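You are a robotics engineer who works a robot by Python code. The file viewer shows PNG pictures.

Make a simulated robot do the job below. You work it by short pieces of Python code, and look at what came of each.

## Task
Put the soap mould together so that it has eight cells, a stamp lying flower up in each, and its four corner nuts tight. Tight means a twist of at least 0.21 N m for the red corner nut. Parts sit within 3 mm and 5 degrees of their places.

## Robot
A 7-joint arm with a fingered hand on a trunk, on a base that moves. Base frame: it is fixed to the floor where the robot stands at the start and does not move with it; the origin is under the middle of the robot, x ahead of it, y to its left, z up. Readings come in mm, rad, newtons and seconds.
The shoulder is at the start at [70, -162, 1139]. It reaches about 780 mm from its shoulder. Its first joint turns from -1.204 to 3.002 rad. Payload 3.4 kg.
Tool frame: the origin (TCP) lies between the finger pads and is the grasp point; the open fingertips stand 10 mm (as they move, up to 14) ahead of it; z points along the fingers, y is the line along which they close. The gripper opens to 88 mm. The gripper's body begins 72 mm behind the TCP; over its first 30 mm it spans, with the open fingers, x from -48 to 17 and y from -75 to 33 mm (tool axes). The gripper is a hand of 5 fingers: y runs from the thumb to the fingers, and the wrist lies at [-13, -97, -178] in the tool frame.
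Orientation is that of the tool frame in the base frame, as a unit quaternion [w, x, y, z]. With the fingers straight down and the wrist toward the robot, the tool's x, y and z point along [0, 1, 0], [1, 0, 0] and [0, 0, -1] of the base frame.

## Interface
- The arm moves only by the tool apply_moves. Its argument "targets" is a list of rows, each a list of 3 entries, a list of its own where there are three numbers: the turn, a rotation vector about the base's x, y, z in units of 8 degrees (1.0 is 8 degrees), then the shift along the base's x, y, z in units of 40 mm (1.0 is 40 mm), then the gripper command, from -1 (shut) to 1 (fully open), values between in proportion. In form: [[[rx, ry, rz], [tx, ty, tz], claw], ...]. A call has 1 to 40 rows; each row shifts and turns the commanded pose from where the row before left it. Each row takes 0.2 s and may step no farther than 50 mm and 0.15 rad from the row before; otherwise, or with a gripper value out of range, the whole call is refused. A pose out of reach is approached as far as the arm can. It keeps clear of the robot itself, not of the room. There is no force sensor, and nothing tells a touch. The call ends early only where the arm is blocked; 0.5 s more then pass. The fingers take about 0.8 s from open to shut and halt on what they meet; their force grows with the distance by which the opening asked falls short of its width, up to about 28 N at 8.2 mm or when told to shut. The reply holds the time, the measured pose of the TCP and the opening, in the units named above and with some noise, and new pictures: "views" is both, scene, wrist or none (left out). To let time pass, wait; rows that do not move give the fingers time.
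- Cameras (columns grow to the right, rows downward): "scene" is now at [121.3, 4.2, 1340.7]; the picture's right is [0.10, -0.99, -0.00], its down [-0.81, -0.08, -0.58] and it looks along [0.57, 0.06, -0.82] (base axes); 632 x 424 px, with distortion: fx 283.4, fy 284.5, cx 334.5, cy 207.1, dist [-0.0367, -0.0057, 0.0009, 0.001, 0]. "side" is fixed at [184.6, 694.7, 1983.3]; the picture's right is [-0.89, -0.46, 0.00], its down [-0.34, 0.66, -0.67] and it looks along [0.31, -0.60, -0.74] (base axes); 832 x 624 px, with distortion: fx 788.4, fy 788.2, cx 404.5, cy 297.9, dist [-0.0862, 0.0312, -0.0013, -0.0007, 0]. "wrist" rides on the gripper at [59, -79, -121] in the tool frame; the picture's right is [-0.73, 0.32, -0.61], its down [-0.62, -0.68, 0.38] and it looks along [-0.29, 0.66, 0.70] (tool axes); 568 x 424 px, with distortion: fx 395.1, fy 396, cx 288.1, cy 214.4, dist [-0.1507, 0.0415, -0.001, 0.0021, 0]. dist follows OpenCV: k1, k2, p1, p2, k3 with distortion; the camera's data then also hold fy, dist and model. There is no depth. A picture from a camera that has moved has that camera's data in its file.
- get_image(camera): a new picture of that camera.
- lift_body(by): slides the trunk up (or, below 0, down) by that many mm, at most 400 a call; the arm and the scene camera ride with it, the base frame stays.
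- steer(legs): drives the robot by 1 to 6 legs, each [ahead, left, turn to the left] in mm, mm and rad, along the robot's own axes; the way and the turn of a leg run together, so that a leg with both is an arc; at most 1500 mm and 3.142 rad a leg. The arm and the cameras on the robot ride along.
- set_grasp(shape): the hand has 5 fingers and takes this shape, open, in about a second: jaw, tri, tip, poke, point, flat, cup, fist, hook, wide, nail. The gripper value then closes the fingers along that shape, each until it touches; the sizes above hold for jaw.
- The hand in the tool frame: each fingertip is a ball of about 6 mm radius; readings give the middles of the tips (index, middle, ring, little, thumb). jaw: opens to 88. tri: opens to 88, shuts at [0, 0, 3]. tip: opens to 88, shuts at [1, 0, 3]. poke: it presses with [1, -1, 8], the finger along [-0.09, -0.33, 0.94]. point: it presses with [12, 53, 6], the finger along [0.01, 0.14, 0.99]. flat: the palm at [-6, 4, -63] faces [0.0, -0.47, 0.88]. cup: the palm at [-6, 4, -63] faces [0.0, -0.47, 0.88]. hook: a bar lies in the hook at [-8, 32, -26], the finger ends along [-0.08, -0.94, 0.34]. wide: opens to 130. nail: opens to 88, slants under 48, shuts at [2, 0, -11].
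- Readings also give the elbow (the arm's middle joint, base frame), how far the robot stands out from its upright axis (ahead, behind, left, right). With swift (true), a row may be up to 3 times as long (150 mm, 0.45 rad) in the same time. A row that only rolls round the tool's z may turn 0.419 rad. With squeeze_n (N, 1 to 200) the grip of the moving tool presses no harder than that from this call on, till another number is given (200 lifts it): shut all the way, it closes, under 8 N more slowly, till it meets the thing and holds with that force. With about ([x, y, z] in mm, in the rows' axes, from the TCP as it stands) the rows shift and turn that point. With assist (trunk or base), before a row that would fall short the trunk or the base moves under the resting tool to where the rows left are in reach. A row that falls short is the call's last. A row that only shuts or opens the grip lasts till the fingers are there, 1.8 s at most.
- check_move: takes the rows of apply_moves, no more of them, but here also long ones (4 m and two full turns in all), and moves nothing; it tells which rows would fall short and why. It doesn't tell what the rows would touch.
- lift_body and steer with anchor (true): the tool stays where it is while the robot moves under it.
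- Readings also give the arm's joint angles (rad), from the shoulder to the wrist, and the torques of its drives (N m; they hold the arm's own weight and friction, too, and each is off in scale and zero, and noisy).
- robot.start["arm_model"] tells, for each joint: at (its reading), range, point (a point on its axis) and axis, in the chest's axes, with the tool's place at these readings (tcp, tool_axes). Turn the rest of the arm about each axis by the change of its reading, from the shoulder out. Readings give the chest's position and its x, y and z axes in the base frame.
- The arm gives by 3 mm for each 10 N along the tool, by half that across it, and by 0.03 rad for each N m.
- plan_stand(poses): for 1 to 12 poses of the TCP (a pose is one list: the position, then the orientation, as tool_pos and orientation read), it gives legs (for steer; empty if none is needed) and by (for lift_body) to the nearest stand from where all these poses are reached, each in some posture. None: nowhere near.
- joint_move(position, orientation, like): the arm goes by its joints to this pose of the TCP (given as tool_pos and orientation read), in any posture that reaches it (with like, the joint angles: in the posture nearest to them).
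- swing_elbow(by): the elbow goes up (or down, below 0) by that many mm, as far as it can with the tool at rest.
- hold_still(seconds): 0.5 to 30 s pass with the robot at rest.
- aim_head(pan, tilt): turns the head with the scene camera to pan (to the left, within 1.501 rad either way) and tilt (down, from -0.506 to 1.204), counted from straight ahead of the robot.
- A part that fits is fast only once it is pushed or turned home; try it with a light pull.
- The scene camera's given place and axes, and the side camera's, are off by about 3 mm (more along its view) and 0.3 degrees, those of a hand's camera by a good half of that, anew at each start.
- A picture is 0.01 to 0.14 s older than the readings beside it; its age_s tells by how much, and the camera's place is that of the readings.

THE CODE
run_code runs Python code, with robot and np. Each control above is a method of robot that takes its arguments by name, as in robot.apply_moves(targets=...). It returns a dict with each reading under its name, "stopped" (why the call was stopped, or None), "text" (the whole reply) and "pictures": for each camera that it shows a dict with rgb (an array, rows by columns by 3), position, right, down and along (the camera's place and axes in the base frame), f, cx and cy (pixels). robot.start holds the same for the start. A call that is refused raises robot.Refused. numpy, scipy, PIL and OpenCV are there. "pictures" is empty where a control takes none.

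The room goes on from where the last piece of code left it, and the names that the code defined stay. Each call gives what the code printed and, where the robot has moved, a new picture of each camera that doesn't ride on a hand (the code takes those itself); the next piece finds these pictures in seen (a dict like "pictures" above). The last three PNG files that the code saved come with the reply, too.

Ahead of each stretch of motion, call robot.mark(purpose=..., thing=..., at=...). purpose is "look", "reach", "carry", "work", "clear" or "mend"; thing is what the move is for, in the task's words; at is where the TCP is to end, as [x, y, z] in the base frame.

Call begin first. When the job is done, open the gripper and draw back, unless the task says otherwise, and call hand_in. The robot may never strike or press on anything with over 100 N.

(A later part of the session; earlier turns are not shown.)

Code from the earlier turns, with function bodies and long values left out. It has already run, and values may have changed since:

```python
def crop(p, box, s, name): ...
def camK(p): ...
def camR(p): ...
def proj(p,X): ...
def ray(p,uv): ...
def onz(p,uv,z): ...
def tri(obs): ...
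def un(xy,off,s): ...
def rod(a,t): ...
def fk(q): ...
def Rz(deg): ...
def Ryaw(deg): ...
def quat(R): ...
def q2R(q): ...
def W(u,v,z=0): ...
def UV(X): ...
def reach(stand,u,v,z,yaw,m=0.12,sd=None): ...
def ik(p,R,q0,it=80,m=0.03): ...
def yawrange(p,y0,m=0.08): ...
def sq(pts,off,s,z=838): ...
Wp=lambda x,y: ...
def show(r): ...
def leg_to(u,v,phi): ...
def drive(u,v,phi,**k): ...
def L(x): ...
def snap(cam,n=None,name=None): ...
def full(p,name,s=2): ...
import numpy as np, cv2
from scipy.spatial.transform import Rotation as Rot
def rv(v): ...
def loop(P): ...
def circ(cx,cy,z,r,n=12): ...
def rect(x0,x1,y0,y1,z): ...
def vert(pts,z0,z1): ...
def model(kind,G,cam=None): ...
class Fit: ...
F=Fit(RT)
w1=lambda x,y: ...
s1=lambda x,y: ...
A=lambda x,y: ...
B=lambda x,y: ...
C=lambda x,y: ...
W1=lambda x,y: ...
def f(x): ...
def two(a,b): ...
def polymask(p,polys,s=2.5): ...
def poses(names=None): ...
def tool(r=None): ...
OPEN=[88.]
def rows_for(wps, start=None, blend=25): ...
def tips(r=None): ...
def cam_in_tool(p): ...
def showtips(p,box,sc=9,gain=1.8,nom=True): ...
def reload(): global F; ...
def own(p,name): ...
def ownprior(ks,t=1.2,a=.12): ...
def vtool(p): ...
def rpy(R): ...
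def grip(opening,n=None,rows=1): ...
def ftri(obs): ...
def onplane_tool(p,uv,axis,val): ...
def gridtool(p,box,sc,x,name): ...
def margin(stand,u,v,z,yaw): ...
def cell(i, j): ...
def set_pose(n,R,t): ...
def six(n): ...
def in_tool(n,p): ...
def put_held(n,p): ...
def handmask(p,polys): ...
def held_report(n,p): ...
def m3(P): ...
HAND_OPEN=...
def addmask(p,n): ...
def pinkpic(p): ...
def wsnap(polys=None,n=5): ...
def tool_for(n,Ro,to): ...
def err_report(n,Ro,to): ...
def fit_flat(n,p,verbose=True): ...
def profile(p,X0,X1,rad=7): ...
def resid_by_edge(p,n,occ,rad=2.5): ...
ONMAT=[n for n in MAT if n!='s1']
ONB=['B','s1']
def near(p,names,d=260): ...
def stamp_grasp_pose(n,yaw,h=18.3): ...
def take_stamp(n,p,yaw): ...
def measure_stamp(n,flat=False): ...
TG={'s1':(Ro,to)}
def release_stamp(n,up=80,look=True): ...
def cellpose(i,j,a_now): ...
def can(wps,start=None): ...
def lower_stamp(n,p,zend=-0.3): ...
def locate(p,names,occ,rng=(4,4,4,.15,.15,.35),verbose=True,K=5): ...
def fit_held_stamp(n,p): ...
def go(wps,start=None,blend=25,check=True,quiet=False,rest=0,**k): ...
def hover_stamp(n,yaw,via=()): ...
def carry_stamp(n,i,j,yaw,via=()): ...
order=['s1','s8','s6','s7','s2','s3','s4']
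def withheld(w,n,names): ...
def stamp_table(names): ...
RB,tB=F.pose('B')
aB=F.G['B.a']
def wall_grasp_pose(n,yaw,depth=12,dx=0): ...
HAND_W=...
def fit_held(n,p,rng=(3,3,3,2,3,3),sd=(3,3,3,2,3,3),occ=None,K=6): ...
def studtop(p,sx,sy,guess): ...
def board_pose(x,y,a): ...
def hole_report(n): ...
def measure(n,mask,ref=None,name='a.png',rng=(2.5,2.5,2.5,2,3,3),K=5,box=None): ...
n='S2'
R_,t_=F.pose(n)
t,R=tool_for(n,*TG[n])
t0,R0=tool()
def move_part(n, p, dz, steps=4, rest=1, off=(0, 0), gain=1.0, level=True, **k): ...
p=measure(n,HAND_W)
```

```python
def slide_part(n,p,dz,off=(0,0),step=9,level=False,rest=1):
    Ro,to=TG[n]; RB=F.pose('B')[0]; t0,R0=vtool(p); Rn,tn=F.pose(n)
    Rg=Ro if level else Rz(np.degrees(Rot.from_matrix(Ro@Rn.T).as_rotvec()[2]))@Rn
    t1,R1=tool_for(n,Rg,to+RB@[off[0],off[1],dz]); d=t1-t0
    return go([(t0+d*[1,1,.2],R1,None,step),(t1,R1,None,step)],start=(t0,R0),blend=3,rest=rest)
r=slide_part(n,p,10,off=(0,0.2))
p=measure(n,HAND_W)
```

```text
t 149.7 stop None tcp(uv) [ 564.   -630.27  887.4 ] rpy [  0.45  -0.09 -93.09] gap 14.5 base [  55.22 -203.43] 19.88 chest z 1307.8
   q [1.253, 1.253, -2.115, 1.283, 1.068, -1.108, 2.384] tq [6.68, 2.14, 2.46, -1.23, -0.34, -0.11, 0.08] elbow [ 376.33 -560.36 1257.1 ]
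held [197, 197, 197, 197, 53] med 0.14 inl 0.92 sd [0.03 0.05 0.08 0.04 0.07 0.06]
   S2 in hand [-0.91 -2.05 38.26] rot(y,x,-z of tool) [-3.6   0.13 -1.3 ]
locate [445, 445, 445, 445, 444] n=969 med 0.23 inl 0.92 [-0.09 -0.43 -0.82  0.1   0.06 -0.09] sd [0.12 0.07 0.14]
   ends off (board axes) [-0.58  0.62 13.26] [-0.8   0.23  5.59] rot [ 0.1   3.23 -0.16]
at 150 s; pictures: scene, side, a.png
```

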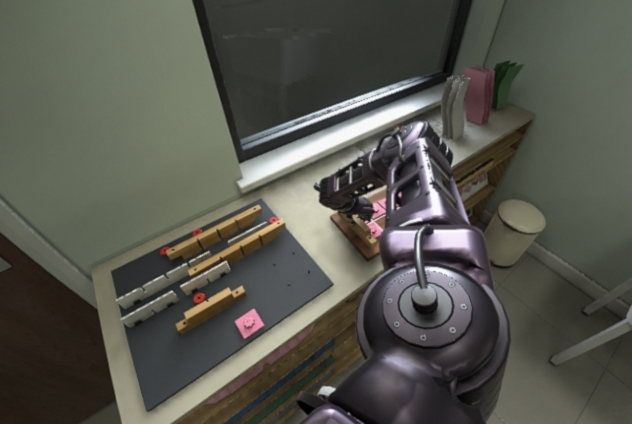

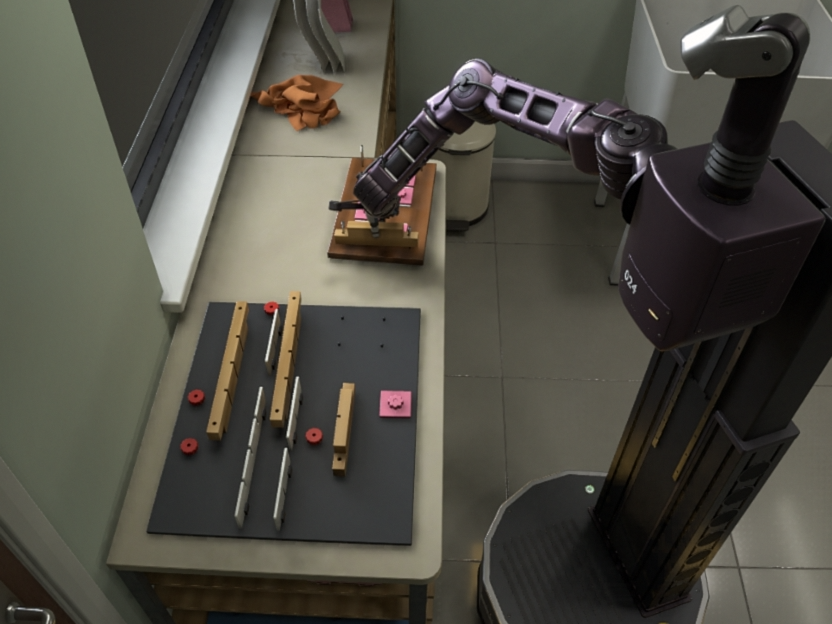

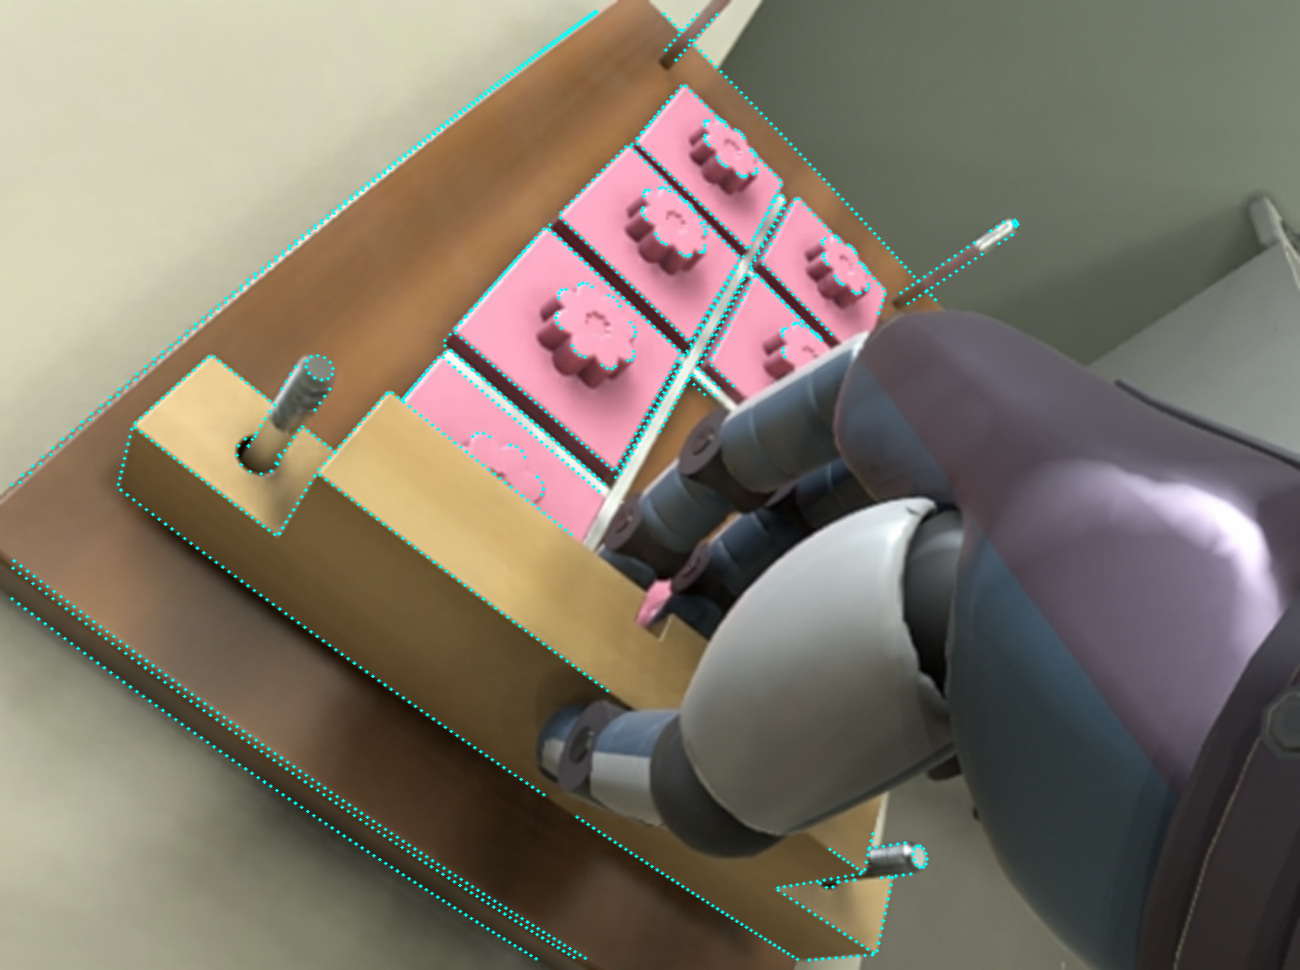

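```python
def seat_part(n,p,dz=-0.5,off=(0,0),step=4,rest=1):
    # move the grip point to where it lies when the part sits; the part pivots in the fingers
    Ro,to=TG[n]; RB=F.pose('B')[0]; t0,R0=vtool(p); Rn,tn=F.pose(n)
    g=t0+R0@[0,0,2.5]; gl=(g-tn)@Rn; d=to+Ro@gl+RB@[off[0],off[1],dz]-g
    R1=Rz(np.degrees(Rot.from_matrix(Ro@Rn.T).as_rotvec()[2]))@R0; print('   seat step',d@RB)
    return go([(t0+d*[1,1,.3],R1,None,step),(t0+d,R1,None,step)],start=(t0,R0),blend=2,rest=rest)
r=seat_part(n,p,dz=-0.8,off=(0,0.3))
p=measure(n,HAND_W)
```

```text
seat step [ -1.32  -0.06 -10.24]
t 150.7 stop None tcp(uv) [ 561.97 -631.3   878.9 ] rpy [  0.45  -0.09 -93.09] gap 14.5 base [  55.22 -203.43] 19.88 chest z 1307.8
   q [1.227, 1.239, -2.117, 1.267, 1.068, -1.086, 2.4] tq [6.66, 2.55, 2.32, -0.39, -0.06, -0.28, 0.05] elbow [ 378.81 -557.43 1249.9 ]
held [191, 191, 191, 191, 88] med 0.13 inl 0.89 sd [0.04 0.06 0.08 0.04 0.08 0.06]
   S2 in hand [ 0.95 -1.99 38.07] rot(y,x,-z of tool) [-0.92 -0.01 -1.73]
locate [455, 455, 455, 454, 454] n=1014 med 0.26 inl 0.90 [-0.08 -0.54  0.81 -0.01  0.11 -0.04] sd [0.11 0.06 0.13]
   ends off (board axes) [-0.81  0.62  1.61] [-0.82 -0.8   0.47] rot [ 0.02  0.48 -0.6 ]
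at 151 s; pictures: scene, side, a.png
```

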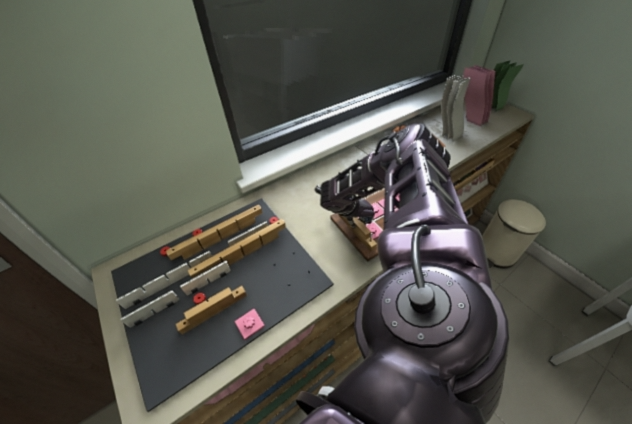

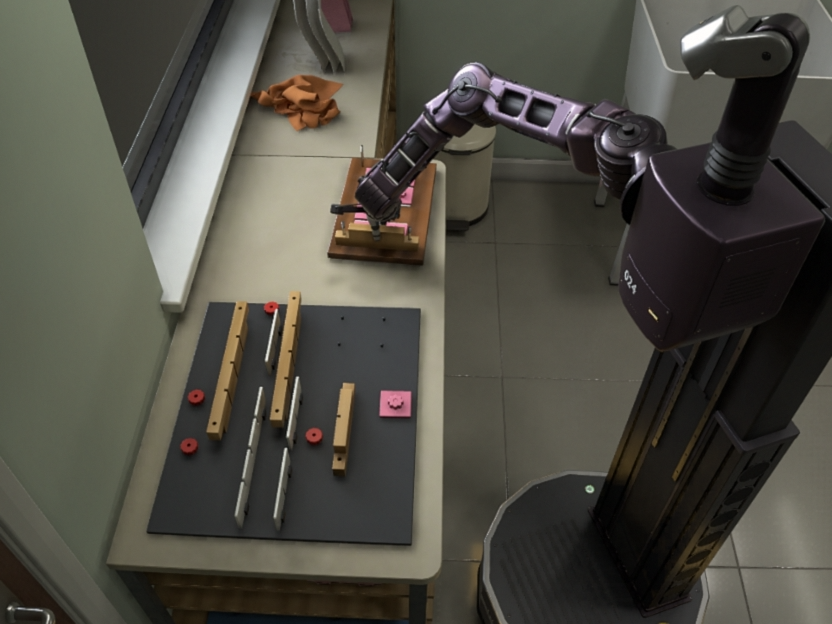

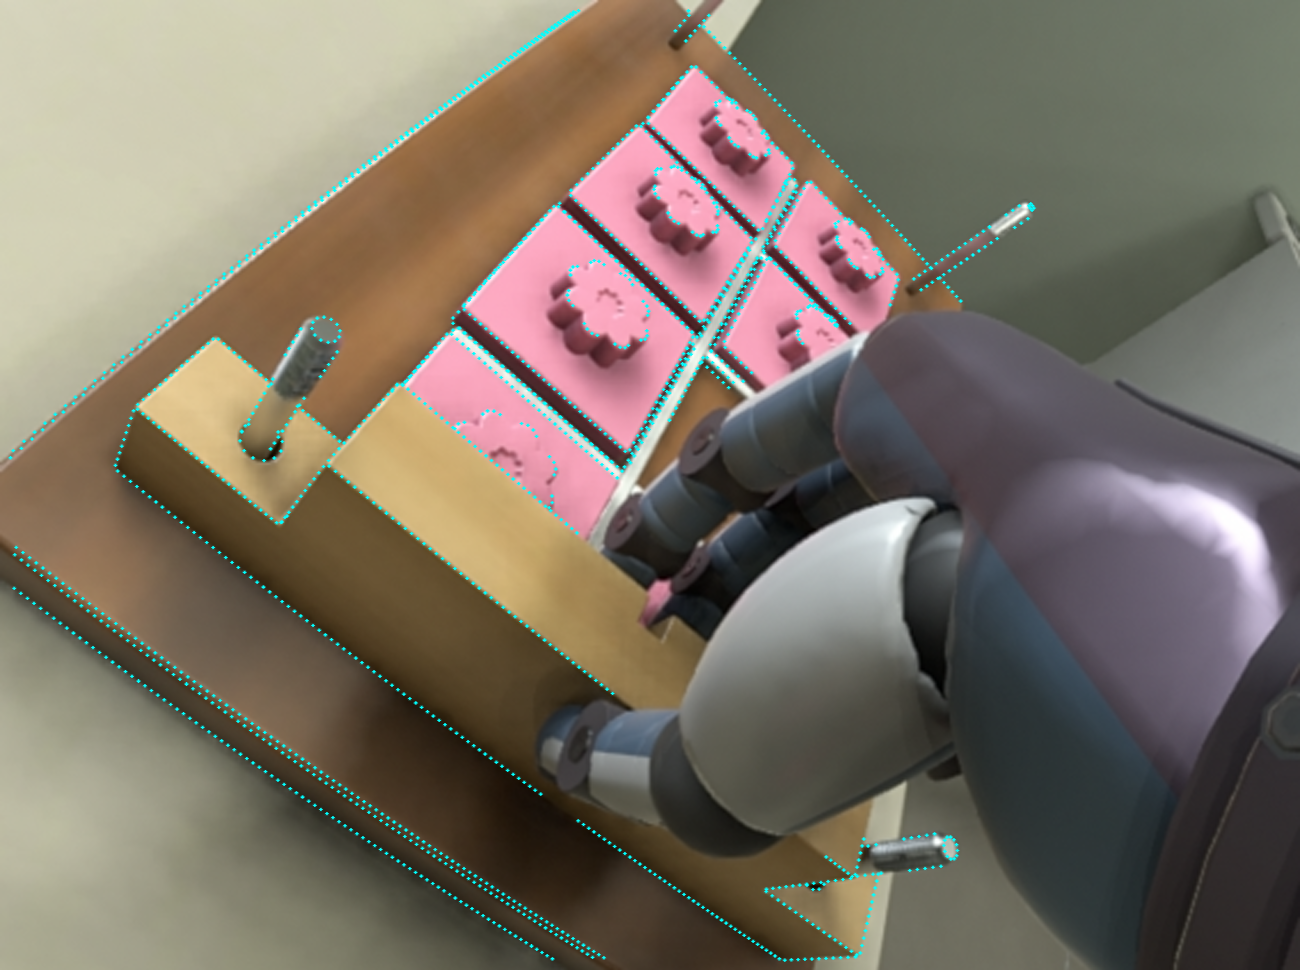

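```python
t,R=vtool(p)
r=go([(t+RB@[0.9,0.2,-1.3],Rz(0.8)@R,None,3)],start=(t,R),rest=1)
p=measure(n,HAND_W)
```

```text
t 151.2 stop None tcp(uv) [ 561.78 -630.77  877.1 ] rpy [  0.34  -0.07 -92.5 ] gap 14.5 base [  55.22 -203.43] 19.88 chest z 1307.9
   q [1.222, 1.236, -2.117, 1.262, 1.066, -1.079, 2.395] tq [6.5, 2.18, 2.49, -1.22, -0.13, -0.06, 0.0] elbow [ 377.44 -559.66 1249.3 ]
held [191, 191, 191, 190, 190] med 0.09 inl 0.92 sd [0.04 0.06 0.08 0.04 0.08 0.06]
   S2 in hand [ 0.92 -2.11 38.01] rot(y,x,-z of tool) [-0.57 -0.08 -2.02]
locate [442, 442, 442, 442, 442] n=987 med 0.27 inl 0.90 [ 0.48 -0.66 -0.23  0.04  0.11 -0.03] sd [0.11 0.06 0.13]
   ends off (board axes) [-0.8   0.64 -0.14] [-0.8  -0.34 -0.57] rot [-0.07  0.18 -0.41]
at 151 s; pictures: scene, side, a.png
```

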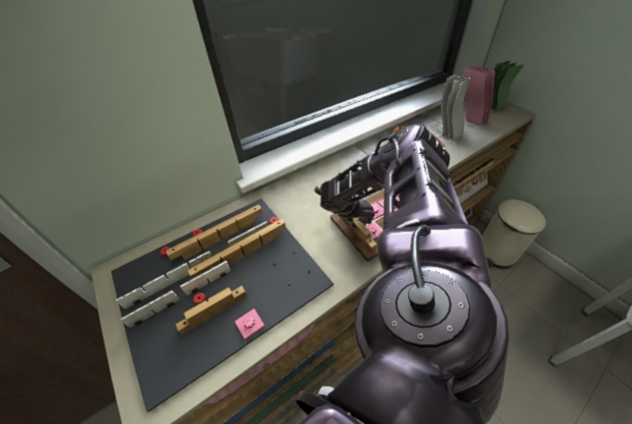

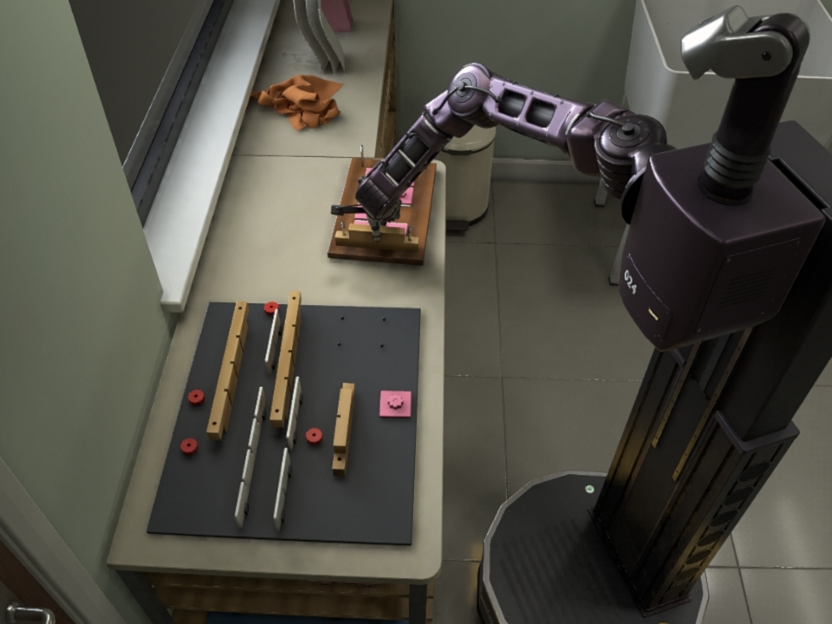

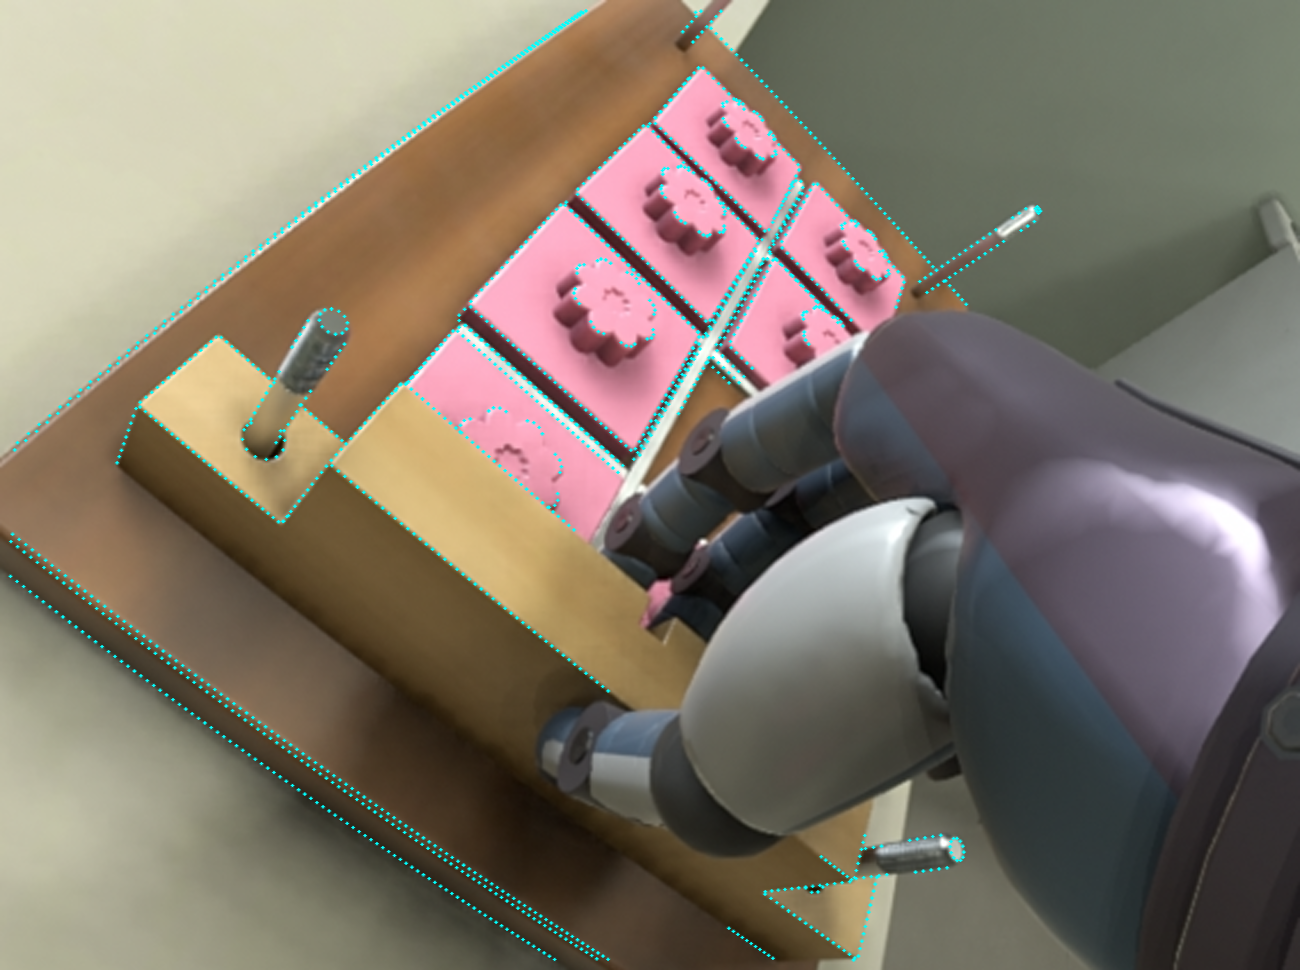

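```python
def release_part(n,thing,opening=34,up=75,mask=None,fit=True):
    t,R=tool(); robot.mark(purpose='clear',thing=thing,at=L(W(*(t+[0,0,up]))))
    robot.apply_moves(targets=[[[0,0,0],[0,0,0],opening/44-1]],views='none'); OPEN[0]=opening
    go([(t+[0,0,22],R,opening,18),(t+[0,0,up],R,38,35)],quiet=True)
    p=wsnap(mask or HAND_OPEN); occ=ONB+[n]; Rn,tn=F.pose(n); set_pose(n,Rz(F.G[n+'.a']),np.r_[tn[:2],TG[n][1][2]]); locate(p,ONB,occ)
    k6=six(n); F.multi(p,[n],occ,k6,(1.5,1.5,2,1,1,1),{k:(F.G[k],s) for k,s in zip(k6,(1.5,1.5,2,1,1,1))},K=4,step=3); hole_report(n); ONB.append(n)
    F.draw(p,occ,'b.png',occ=occ,gain=1.15); return p
t,R=vtool(p)
go([(t+RB@[0.9,0,0.2],Rz(0.3)@R,None,3)],start=(t,R),quiet=True)
p=release_part('S2','short wall')
```

```text
locate [432, 432, 432, 432, 432] n=1056 med 0.25 inl 0.73 [ 0.42 -0.08 -1.27 -0.06  0.07 -0.03] sd [0.22 0.12 0.25]
   ends off (board axes) [0.57 0.92 0.3 ] [0.57 0.85 0.05] rot [ 0.13  0.1  -0.03]
at 155 s; pictures: scene, side, b.png
```

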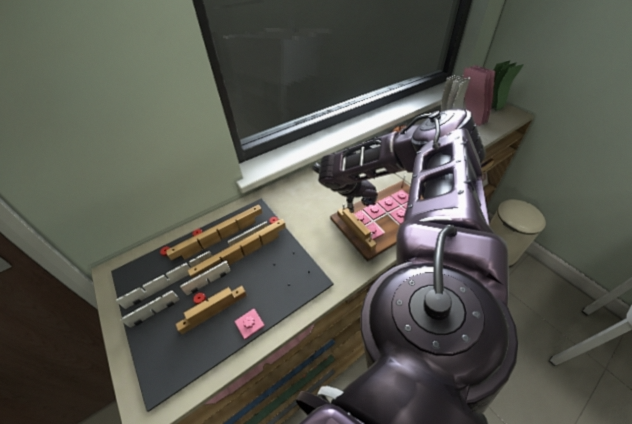

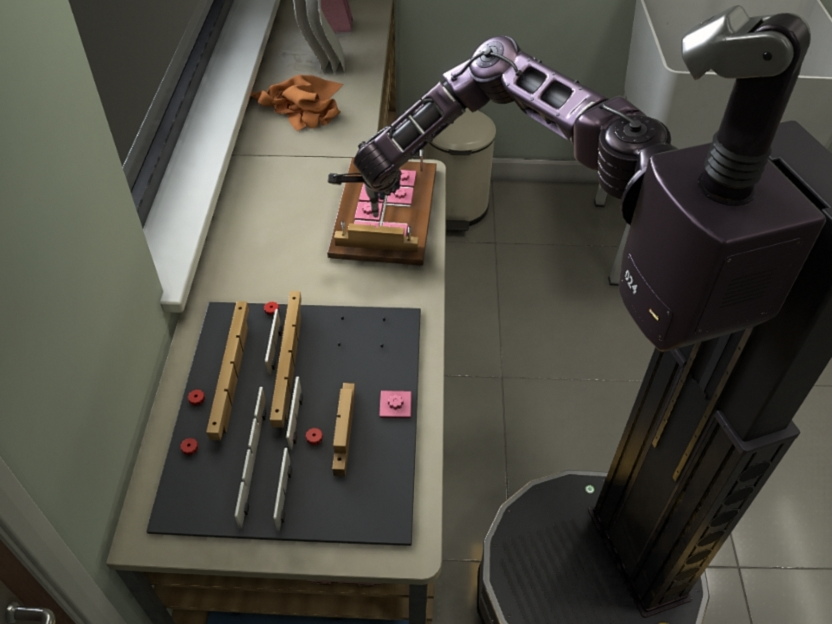

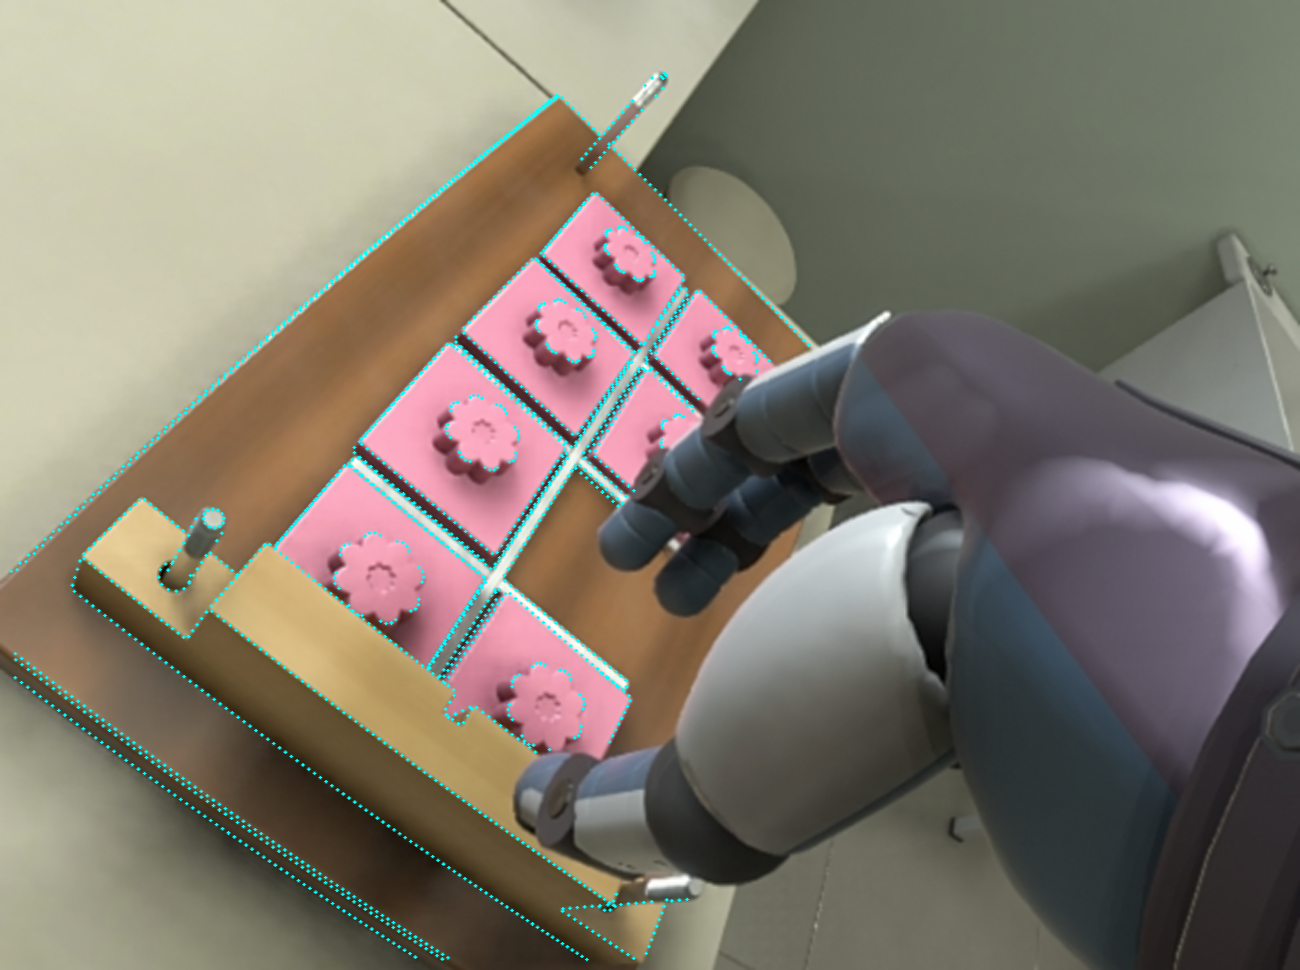

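```python
p=hover_stamp('s5',0.8)
take_stamp('s5',p,0.8)
c_=cell(-1,1)+[0,0,18]
print(can([(tool()[0]+[0,0,100],None,None),(c_+[0,0,95],-4.3,None),(c_,-4.3,None)]))
p=carry_stamp('s5',-1,1,-4.3)
```

```text
t 160.0 stop None tcp(uv) [ 511.24 -241.25  890.2 ] rpy [ 0.34 -0.33  0.99] gap 37.6 base [  55.22 -203.43] 19.88 chest z 1305.8
   q [1.29, 0.838, -2.204, 2.065, 0.236, -1.248, 2.14] tq [8.35, 1.27, 2.94, 2.09, -0.6, -0.11, 0.05] elbow [ 446.8 -459.2 1226.3]
locate [487, 487, 487] n=945 med 0.19 inl 0.92 [-0.88  0.65  0.93  0.03  0.08  0.1 ] sd [0.06 0.15 0.11]
s5 refit [0.04 0.08 0.  ] 0.9524320246579951
t 161.8 stop None tcp(uv) [ 509.82 -238.38  845.1 ] rpy [ 0.06 -0.1   1.05] gap 23.0 base [  55.13 -203.39] 19.88 chest z 1308.3
   q [1.183, 0.759, -2.211, 1.908, 0.176, -1.185, 2.197] tq [8.54, 1.4, 2.5, 1.82, -0.34, -0.13, 0.02] elbow [ 447.28 -441.2  1201.2 ]
   tips [[7.1, 16.6, 3.1], [-7.9, 16.7, 2.5]] [-0.6, -17.9, 1.9]
every row is in reach
t 167.5 stop None tcp(uv) [ 529.37 -724.47  867.7 ] rpy [-0.61  0.28 -4.48] gap 18.5 base [  55.13 -203.39] 19.88 chest z 1308.3
   q [-0.133, 1.405, -0.867, 0.906, 0.206, 0.288, 1.62] tq [1.83, 10.26, 2.32, -1.98, 0.31, 0.0, 0.01] elbow [ 282.9 -609.9 1235.6]
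locate [540, 540, 540, 540, 540] n=1026 med 0.22 inl 0.85 [-0.55  0.75 -0.74 -0.    0.02  0.01] sd [0.06 0.08 0.07]
held [80, 80, 80, 80, 79, 67, 67, 55] med 0.18 inl 0.81 s5 in hand [-0.85 -0.22 17.88] rot [-0.59  0.32 -1.47]
   part off (board axes) [ 1.71  0.25 10.49] rot [-1.15  0.57 -1.73]
at 168 s; pictures: scene, side, c.png, a.png
```

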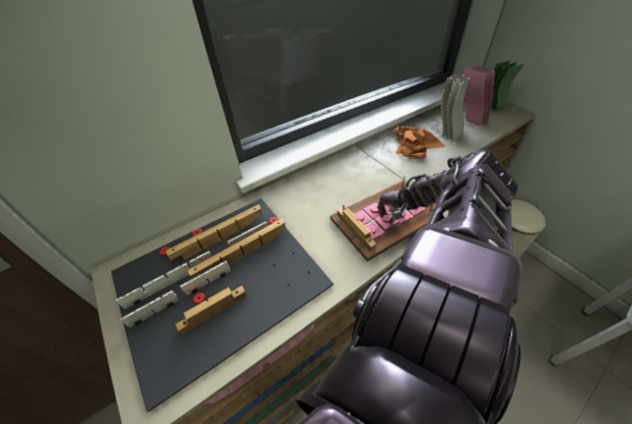

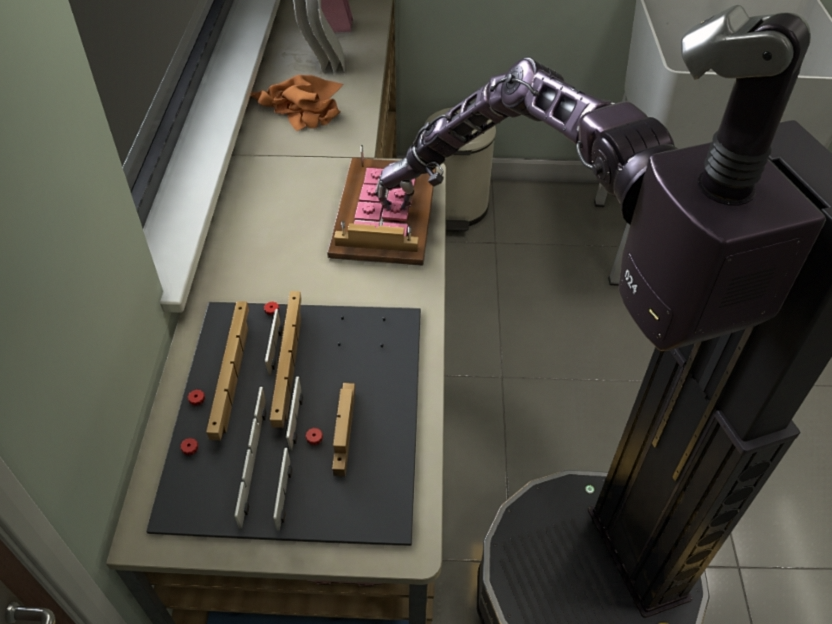

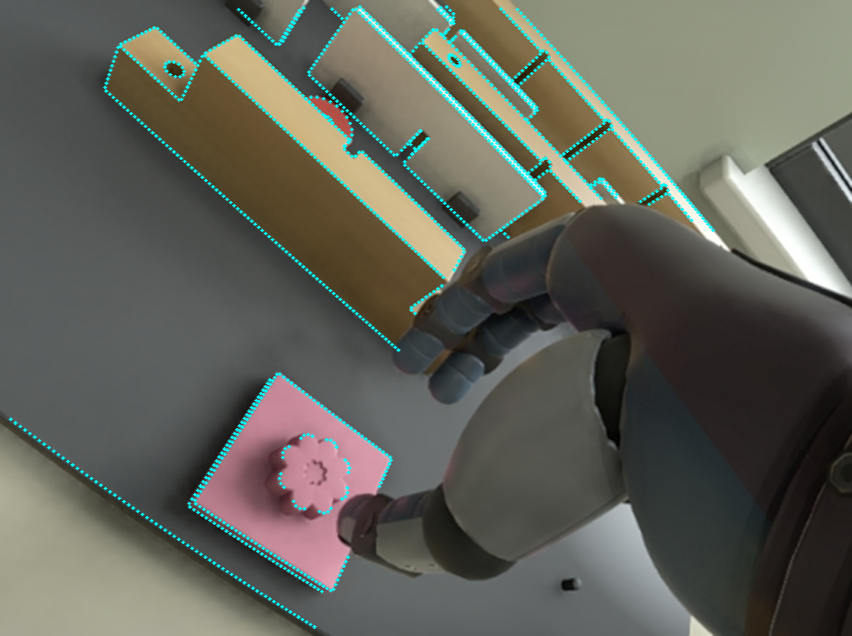

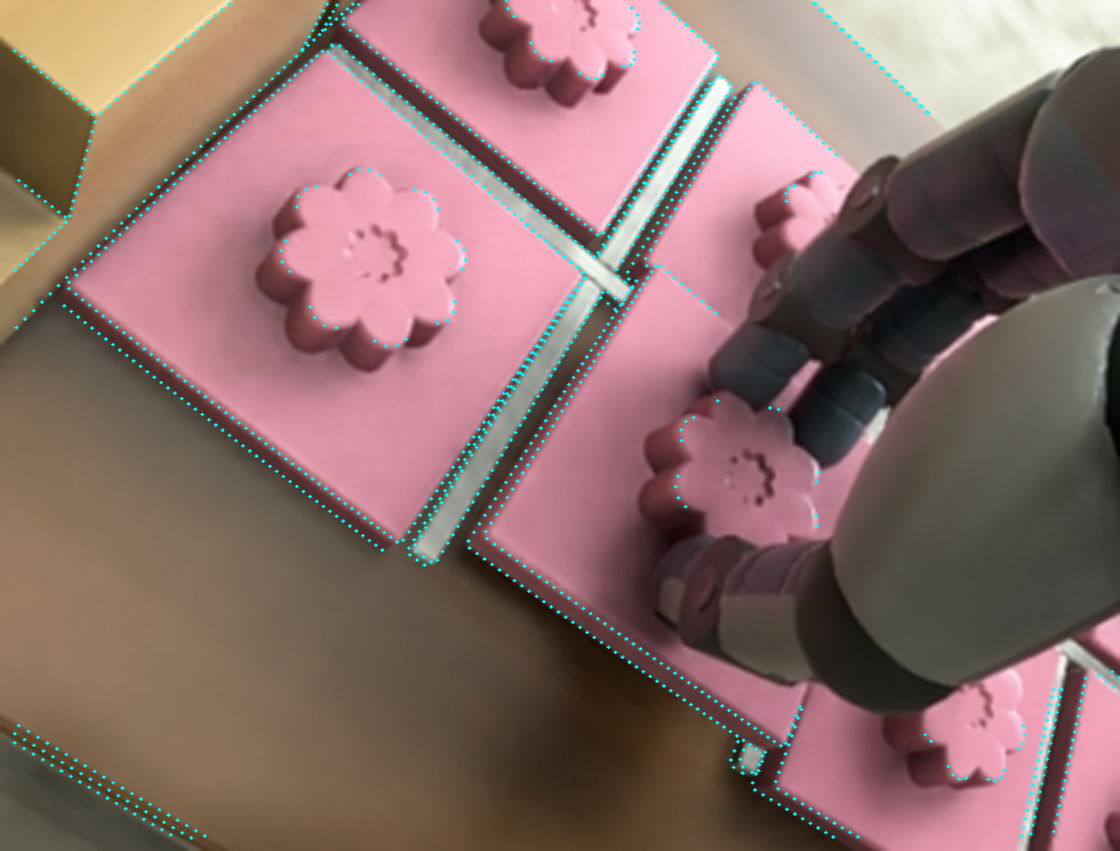

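```python
p=lower_stamp('s5',p,zend=5)
p=lower_stamp('s5',p,zend=-0.6)
```

```text
t 168.3 stop None tcp(uv) [ 528.99 -725.29  865.  ] rpy [-0.54  0.19 -3.08] gap 18.5 base [  55.22 -203.43] 19.88 chest z 1308.3
   q [-0.124, 1.384, -0.869, 0.871, 0.187, 0.325, 1.604] tq [1.76, 9.79, 2.34, -2.46, 0.35, 0.02, 0.0] elbow [ 286.21 -608.47 1227.9 ]
locate [526, 525, 525, 525, 504] n=996 med 0.21 inl 0.86 [ 0.11  0.88  0.61 -0.08  0.03 -0.09] sd [0.07 0.08 0.07]
held [82, 82, 82, 82, 82, 57, 56, 49] med 0.12 inl 0.88 s5 in hand [-0.87 -0.25 17.82] rot [-0.83  0.4  -1.49]
   part off (board axes) [0.08 0.26 7.07] rot [-1.31  0.67 -0.35]
t 169.1 stop None tcp(uv) [ 528.13 -724.99  856.7 ] rpy [-0.48  0.1  -2.51] gap 18.5 base [  55.22 -203.43] 19.88 chest z 1308.4
   q [-0.089, 1.353, -0.887, 0.819, 0.152, 0.351, 1.611] tq [1.78, 8.84, 1.4, -1.99, -0.09, 0.07, 0.0] elbow [ 286.34 -606.54 1217.6 ]
locate [519, 519, 518, 510, 318] n=986 med 0.22 inl 0.87 [-0.28  2.41  0.43 -0.13  0.13  0.03] sd [0.06 0.08 0.06]
held [73, 73, 73, 73, 73, 73, 47, 44] med 0.18 inl 0.84 s5 in hand [-0.65  0.02 18.15] rot [ 0.57 -0.14 -1.77]
   part off (board axes) [-0.48 -0.07 -0.04] rot [ 0.15  0.1  -0.03]
flat n=145 med 0.19 inl 0.85    part off (board axes) [-0.48 -0.09  0.  ] rot [ 0.    0.   -0.05]
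at 169 s; pictures: scene, side, a.png
```

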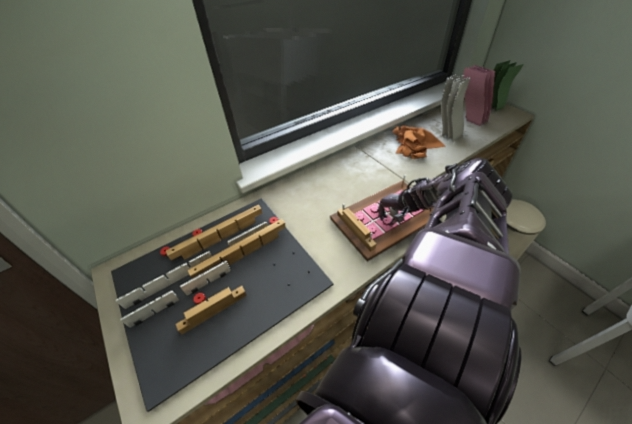

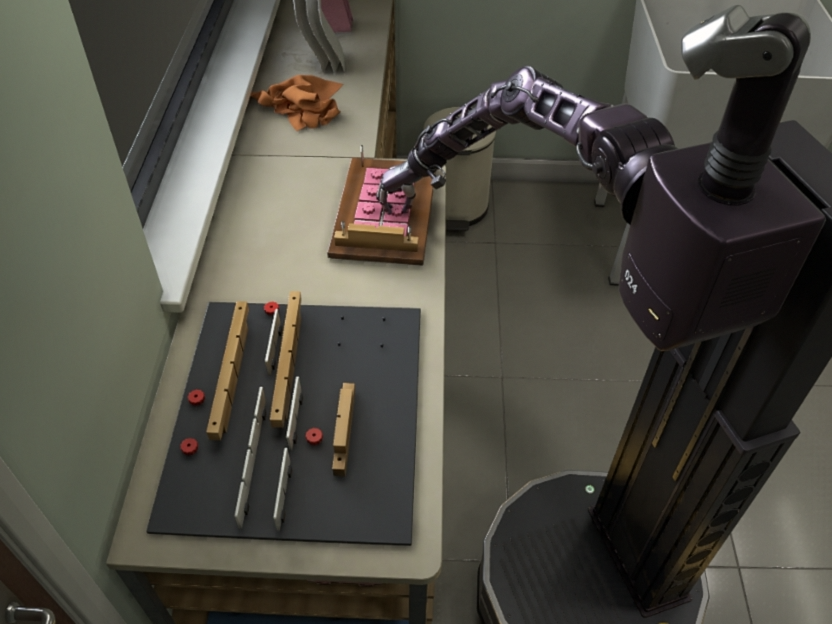

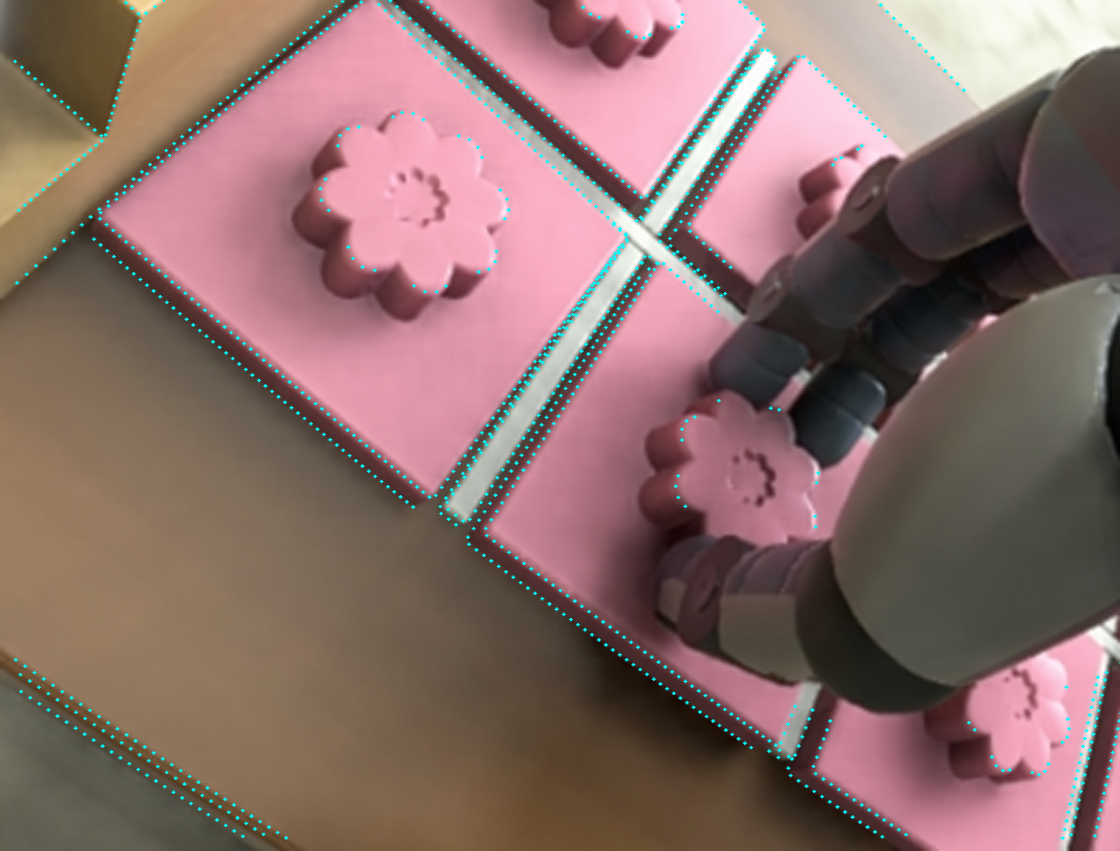

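```python
p=release_stamp('s5',up=90); stamp_table(order+['s5'])
def hover_wall(n,yaw,thing,depth=12,dx=0,opening=38,via=()):
    t,R=wall_grasp_pose(n,yaw,depth,dx); robot.mark(purpose='reach',thing=thing,at=L(W(*t)))
    go(list(via)+[(t+[0,0,90],R,opening),(t+[0,0,40],R,opening,25)],blend=40,rest=2)
    p=wsnap(HAND_OPEN); nm=near(p,ONMAT,400); locate(p,nm,nm,K=3); a0=F.pose(n)[1]
    F.solve([(p,[n],nm)],[n+'.u',n+'.v',n+'.a'],rads=(2,1.5),verbose=False); print(n,'refit',F.pose(n)[1]-a0,F.G[n+'.a'])
    F.draw(p,nm,'c.png',occ=nm,gain=1.3,sc=1.8); return p
p=hover_wall('S1',0,'short wall')
pr_=tB+RB@[0,-128,38]
for phi in(20,0):
 for su,sv in((200,-940),(200,-1020),(160,-960),(240,-1000),(200,-860)):
    sh=Rz(phi)@np.array([70,-160,0]); sx=(su-sh[0],sv-sh[1],phi,166)
    if sx[0]<145: print(np.round(sx),[margin(sx,*pr_[:2],z,aB+90) for z in(877,945,985)])
```

```text
locate [677, 677, 676, 676, 676] n=1242 med 0.17 inl 0.93 [-0.89  1.61 -0.   -0.1  -0.05 -0.01] sd [0.15 0.13 0.13]
   part off (board axes) [ 0.3  -0.05  0.  ] rot [0.   0.   0.15]
s1 [ 29.84 -89.51] rot 1.6 x 2.5 57.2 y -116.9 -62.1
s8 [ 30.67 -30.65] rot -1.2 x 3.5 57.8 y -57.8 -3.5
s6 [-30.18 -90.59] rot -0.4 x -57.0 -3.4 y -117.4 -63.8
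s7 [-30.48 -29.67] rot 0.3 x -57.2 -3.7 y -56.4 -2.9
s2 [29.6  90.83] rot 0.4 x 2.8 56.4 y 64.0 117.6
s3 [-30.24  90.01] rot -1.7 x -57.6 -2.8 y 62.6 117.4
s4 [31.45 29.3 ] rot 0.3 x 4.7 58.2 y 2.6 56.0
s5 [-29.7   29.95] rot 0.2 x -56.4 -3.0 y 3.3 56.6
t 178.2 stop None tcp(uv) [ 596.63 -181.53  902.8 ] rpy [ 0.16 -0.03 -0.86] gap 37.7 base [  55.22 -203.43] 19.88 chest z 1309.7
   q [1.04, 0.726, -1.642, 1.717, 0.405, -1.227, 1.693] tq [9.87, 0.85, 3.72, 1.67, -0.74, 0.07, 0.06] elbow [ 440.21 -427.29 1182.  ]
locate [579, 579, 579] n=921 med 0.13 inl 0.94 [ 0.59  0.47 -0.16 -0.08  0.01  0.09] sd [0.05 0.11 0.11]
S1 refit [-0.02  0.    0.  ] -91.09039946317017
[  79. -814.   20.  166.] [0.25, 0.25, 0.25]
[  79. -894.   20.  166.] [0.25, 0.25, 0.25]
[  39. -834.   20.  166.] [0.25, 0.25, 0.25]
[ 119. -874.   20.  166.] [0.25, 0.25, 0.25]
[  79. -734.   20.  166.] [0.25, 0.25, 0.25]
[ 130. -780.    0.  166.] [0.25, 0.25, 0.25]
[ 130. -860.    0.  166.] [0.25, 0.25, 0.25]
[  90. -800.    0.  166.] [0.25, 0.25, 0.25]
[ 130. -700.    0.  166.] [0.25, 0.25, 0.25]
at 178 s; pictures: scene, side, b.png, c.png
```

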